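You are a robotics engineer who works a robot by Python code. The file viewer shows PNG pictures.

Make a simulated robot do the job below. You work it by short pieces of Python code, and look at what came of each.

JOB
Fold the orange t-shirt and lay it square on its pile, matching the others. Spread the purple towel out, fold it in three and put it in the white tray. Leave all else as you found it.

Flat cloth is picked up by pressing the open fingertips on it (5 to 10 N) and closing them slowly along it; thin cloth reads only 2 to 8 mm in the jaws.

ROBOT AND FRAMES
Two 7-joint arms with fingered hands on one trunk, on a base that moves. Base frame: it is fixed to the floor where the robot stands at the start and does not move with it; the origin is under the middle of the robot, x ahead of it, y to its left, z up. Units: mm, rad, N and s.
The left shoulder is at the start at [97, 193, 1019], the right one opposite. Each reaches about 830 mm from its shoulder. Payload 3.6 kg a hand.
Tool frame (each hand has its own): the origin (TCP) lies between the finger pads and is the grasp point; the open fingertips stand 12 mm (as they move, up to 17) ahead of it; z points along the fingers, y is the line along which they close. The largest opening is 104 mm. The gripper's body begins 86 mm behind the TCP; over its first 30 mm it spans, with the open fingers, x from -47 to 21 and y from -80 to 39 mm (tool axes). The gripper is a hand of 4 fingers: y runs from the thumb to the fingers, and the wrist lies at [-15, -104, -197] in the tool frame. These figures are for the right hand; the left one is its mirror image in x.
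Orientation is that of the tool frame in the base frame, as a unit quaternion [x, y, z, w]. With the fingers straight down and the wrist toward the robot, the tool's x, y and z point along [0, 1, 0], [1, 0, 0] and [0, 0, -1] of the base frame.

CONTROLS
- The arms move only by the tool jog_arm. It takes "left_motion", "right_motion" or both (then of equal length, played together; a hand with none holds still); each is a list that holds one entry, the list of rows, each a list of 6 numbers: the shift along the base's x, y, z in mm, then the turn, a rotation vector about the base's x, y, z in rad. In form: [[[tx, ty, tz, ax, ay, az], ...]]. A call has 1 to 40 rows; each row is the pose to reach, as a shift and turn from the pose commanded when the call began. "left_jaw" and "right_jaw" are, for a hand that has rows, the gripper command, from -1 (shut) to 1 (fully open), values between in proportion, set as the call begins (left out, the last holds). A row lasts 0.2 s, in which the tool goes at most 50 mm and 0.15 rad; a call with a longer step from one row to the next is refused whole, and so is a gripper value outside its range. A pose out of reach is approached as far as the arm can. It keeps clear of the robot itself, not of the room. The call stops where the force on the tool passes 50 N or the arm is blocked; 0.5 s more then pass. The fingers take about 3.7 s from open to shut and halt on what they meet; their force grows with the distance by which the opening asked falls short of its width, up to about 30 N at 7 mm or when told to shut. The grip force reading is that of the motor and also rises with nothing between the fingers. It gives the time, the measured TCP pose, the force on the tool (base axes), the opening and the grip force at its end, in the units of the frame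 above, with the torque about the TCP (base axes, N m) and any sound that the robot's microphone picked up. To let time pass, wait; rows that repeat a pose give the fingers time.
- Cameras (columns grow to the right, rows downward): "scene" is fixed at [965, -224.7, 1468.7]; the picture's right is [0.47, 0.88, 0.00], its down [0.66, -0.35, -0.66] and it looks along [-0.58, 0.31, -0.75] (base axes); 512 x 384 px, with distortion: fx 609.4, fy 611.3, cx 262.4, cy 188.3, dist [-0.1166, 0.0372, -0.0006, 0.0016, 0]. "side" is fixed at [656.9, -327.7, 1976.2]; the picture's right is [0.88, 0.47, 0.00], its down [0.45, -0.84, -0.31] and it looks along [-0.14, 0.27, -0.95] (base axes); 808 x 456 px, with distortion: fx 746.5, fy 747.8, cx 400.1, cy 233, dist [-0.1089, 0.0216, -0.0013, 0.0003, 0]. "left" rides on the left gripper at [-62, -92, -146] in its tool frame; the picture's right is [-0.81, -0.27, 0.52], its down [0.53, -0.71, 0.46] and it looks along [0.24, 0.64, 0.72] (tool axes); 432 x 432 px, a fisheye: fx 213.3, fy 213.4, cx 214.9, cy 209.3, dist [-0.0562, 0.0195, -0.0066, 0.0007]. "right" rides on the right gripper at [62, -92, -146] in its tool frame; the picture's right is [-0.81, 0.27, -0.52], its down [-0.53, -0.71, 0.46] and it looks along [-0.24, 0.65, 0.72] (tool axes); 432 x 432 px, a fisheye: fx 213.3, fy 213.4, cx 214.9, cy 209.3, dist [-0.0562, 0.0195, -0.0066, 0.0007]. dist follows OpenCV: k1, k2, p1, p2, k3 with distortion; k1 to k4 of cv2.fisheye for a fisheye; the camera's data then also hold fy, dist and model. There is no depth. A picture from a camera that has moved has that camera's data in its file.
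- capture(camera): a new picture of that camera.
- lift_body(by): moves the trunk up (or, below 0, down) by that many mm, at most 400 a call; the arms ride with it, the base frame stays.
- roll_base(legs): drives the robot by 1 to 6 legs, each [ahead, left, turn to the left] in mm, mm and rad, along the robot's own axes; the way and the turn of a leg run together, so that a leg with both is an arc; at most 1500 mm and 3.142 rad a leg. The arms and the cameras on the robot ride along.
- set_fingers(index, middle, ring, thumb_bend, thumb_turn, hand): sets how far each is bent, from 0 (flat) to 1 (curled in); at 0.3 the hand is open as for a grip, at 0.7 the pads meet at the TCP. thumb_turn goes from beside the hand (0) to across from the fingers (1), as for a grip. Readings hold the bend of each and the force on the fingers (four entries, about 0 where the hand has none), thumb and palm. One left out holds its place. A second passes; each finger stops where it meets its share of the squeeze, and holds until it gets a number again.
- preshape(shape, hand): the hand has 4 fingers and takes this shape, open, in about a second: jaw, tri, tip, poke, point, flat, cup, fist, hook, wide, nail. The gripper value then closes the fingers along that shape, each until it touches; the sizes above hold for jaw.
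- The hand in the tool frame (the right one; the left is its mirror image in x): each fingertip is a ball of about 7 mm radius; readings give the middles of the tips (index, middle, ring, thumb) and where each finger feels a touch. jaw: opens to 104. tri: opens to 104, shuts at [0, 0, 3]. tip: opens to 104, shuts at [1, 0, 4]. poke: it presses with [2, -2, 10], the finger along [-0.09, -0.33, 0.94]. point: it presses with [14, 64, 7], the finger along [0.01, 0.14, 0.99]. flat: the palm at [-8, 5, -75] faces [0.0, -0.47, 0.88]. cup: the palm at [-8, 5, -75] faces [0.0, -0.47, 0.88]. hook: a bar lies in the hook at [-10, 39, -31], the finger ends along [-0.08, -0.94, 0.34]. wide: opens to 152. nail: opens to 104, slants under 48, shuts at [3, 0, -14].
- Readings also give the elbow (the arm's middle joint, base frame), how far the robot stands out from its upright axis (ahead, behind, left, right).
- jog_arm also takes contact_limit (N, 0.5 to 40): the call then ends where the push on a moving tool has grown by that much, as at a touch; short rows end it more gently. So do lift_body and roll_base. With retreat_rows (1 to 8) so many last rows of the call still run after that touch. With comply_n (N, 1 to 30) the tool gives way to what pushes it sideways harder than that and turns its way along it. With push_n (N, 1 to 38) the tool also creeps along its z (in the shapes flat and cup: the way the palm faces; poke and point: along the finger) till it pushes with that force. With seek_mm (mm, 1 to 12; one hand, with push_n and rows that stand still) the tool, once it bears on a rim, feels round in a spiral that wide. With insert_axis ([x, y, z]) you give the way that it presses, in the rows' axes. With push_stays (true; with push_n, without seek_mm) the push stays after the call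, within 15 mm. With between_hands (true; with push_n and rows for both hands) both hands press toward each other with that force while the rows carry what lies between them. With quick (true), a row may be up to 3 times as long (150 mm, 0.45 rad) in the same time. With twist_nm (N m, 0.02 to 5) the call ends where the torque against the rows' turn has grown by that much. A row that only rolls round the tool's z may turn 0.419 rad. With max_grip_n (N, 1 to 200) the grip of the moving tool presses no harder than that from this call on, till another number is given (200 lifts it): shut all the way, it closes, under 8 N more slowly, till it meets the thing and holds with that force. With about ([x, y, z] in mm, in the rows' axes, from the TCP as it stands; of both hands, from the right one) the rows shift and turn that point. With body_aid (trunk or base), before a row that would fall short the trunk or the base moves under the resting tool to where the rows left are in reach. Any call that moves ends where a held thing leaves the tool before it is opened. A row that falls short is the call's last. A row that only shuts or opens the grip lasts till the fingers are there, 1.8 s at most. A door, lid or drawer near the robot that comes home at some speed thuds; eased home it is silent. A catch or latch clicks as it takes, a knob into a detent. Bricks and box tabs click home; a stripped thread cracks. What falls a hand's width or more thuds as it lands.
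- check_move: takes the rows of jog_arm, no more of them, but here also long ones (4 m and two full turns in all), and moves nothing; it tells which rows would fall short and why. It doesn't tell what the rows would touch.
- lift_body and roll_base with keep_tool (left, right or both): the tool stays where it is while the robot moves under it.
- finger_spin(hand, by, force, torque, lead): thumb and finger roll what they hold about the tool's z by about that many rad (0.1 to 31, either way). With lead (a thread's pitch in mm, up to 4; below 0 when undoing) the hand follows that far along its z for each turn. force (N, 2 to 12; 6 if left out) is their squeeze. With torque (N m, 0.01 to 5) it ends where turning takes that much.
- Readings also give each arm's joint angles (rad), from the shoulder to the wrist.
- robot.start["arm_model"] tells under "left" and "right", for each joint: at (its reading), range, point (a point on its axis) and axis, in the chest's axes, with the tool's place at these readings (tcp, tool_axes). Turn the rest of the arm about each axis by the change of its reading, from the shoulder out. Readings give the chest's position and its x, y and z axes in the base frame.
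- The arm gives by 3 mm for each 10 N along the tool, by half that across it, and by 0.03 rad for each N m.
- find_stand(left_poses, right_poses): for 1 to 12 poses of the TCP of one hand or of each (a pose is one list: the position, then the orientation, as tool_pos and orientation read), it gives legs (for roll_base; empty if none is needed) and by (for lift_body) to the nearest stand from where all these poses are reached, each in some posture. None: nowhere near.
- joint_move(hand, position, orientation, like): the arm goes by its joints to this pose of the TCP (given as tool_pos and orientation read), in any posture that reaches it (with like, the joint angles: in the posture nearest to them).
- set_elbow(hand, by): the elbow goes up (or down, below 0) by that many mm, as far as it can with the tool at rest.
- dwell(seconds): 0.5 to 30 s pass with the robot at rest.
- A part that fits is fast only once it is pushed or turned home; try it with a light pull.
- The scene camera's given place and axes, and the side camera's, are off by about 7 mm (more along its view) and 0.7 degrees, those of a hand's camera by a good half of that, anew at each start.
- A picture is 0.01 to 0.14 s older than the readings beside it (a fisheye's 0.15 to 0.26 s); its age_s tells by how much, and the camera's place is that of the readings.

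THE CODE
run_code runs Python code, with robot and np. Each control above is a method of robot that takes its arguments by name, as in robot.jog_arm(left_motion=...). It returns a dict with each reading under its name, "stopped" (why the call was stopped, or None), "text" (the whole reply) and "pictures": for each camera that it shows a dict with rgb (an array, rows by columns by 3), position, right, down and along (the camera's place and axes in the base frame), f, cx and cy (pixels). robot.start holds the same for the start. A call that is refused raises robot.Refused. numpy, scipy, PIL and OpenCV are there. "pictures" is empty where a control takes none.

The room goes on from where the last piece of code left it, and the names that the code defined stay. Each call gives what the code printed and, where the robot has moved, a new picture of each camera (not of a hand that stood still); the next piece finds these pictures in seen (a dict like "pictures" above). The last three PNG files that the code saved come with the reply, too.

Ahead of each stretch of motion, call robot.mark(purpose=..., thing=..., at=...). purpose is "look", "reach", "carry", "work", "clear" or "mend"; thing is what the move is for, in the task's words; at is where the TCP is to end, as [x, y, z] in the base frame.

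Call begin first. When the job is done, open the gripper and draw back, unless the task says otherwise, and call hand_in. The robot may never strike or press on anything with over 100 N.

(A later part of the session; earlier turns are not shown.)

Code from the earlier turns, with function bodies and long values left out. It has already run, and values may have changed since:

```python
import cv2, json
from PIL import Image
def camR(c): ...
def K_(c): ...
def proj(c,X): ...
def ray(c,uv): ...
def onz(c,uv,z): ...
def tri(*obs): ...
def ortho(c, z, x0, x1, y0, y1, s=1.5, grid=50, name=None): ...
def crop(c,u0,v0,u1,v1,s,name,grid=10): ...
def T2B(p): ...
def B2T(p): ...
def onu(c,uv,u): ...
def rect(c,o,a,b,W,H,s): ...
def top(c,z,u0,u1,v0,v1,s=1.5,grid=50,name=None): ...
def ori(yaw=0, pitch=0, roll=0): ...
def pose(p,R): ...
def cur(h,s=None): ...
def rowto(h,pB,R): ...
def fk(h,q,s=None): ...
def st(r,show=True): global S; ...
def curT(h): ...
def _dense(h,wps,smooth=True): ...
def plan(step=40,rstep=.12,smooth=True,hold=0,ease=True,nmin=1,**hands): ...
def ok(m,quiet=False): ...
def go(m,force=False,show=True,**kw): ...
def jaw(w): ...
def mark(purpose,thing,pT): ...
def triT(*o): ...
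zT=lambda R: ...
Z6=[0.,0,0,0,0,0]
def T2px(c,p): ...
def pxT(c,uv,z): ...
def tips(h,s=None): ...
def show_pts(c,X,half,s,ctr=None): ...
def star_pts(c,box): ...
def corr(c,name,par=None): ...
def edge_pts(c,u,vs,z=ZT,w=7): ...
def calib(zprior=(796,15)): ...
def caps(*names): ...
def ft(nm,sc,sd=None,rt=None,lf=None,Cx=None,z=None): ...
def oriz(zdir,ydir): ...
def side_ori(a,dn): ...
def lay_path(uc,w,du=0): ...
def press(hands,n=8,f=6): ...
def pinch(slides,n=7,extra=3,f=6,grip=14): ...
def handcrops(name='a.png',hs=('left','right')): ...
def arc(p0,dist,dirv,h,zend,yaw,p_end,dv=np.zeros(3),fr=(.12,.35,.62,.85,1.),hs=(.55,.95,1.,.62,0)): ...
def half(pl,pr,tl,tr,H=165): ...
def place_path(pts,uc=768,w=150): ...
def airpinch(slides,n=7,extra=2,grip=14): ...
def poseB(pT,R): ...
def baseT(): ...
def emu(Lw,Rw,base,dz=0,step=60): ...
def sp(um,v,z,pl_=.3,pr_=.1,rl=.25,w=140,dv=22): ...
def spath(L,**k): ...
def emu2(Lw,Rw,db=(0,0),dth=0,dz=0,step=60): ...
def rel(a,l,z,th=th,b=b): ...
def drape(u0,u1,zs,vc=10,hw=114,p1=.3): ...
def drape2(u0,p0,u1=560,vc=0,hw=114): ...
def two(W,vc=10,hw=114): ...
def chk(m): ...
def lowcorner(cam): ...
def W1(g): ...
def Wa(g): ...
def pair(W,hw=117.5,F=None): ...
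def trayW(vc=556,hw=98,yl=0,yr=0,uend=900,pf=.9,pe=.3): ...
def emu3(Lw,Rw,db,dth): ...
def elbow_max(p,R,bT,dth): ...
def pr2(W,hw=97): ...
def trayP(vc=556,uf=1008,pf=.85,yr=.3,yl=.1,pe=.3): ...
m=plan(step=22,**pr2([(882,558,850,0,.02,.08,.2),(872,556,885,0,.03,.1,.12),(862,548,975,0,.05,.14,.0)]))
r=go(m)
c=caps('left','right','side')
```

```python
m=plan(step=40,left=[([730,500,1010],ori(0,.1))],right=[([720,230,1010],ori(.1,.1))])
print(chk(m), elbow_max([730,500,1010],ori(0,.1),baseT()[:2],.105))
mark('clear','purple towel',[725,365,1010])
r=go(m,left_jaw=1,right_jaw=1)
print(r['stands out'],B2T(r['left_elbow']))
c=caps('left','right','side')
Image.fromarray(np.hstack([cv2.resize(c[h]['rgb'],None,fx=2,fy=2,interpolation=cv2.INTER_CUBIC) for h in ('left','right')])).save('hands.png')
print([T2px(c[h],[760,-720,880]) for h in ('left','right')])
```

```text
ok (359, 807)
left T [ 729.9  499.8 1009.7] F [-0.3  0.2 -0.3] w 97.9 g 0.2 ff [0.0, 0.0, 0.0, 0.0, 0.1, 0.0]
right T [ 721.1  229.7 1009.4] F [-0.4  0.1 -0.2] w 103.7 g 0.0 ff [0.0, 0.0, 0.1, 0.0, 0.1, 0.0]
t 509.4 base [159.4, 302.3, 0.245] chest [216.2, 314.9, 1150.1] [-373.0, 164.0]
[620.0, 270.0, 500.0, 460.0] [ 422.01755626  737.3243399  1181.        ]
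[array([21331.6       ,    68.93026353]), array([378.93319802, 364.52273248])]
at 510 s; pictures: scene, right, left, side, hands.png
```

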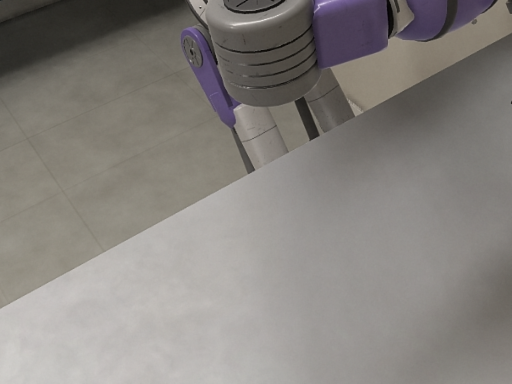

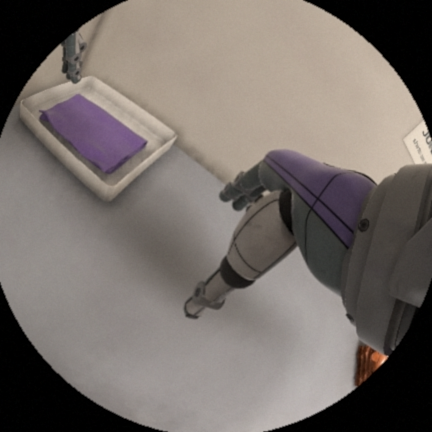

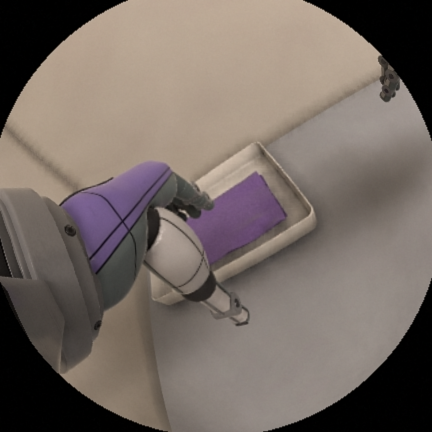

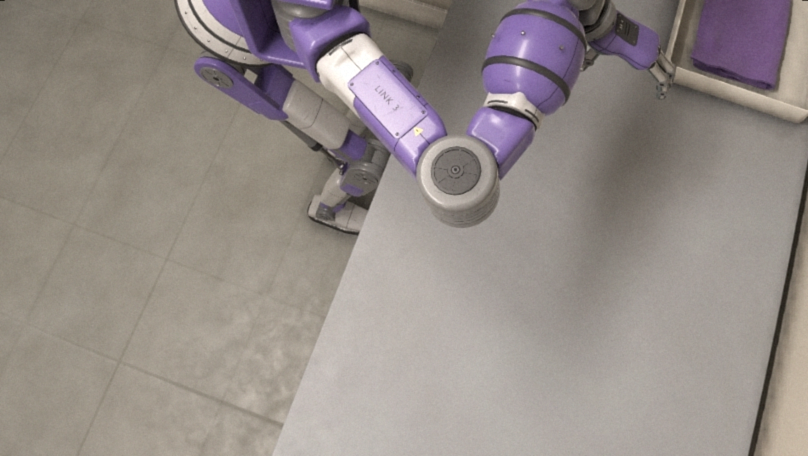

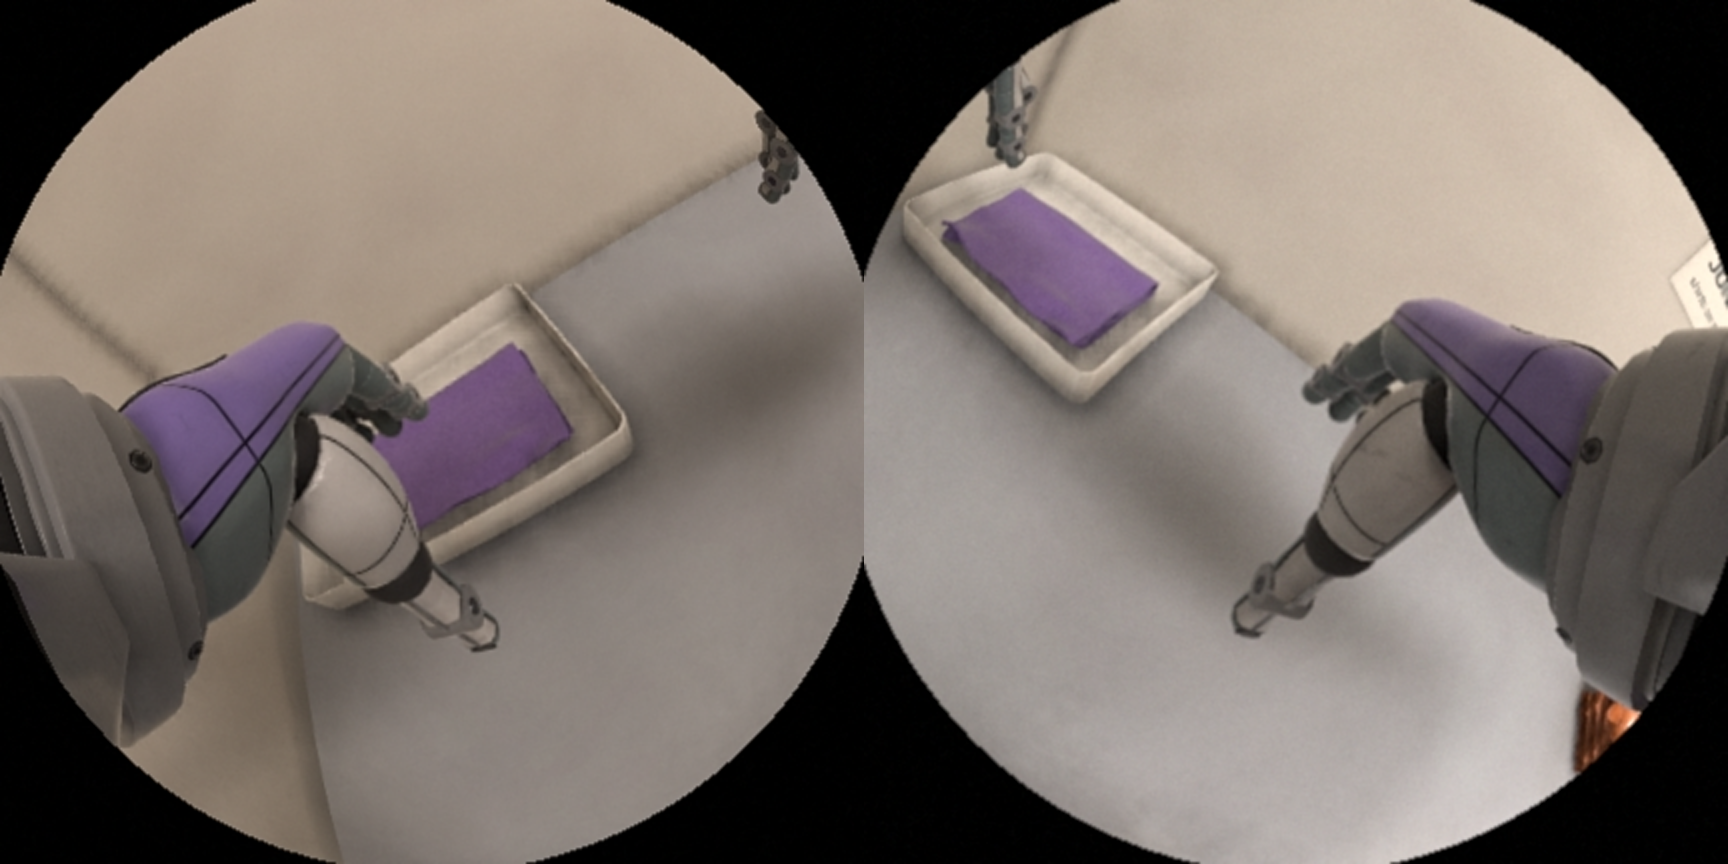

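Request:
hand_in()

```text
Handed in.
```

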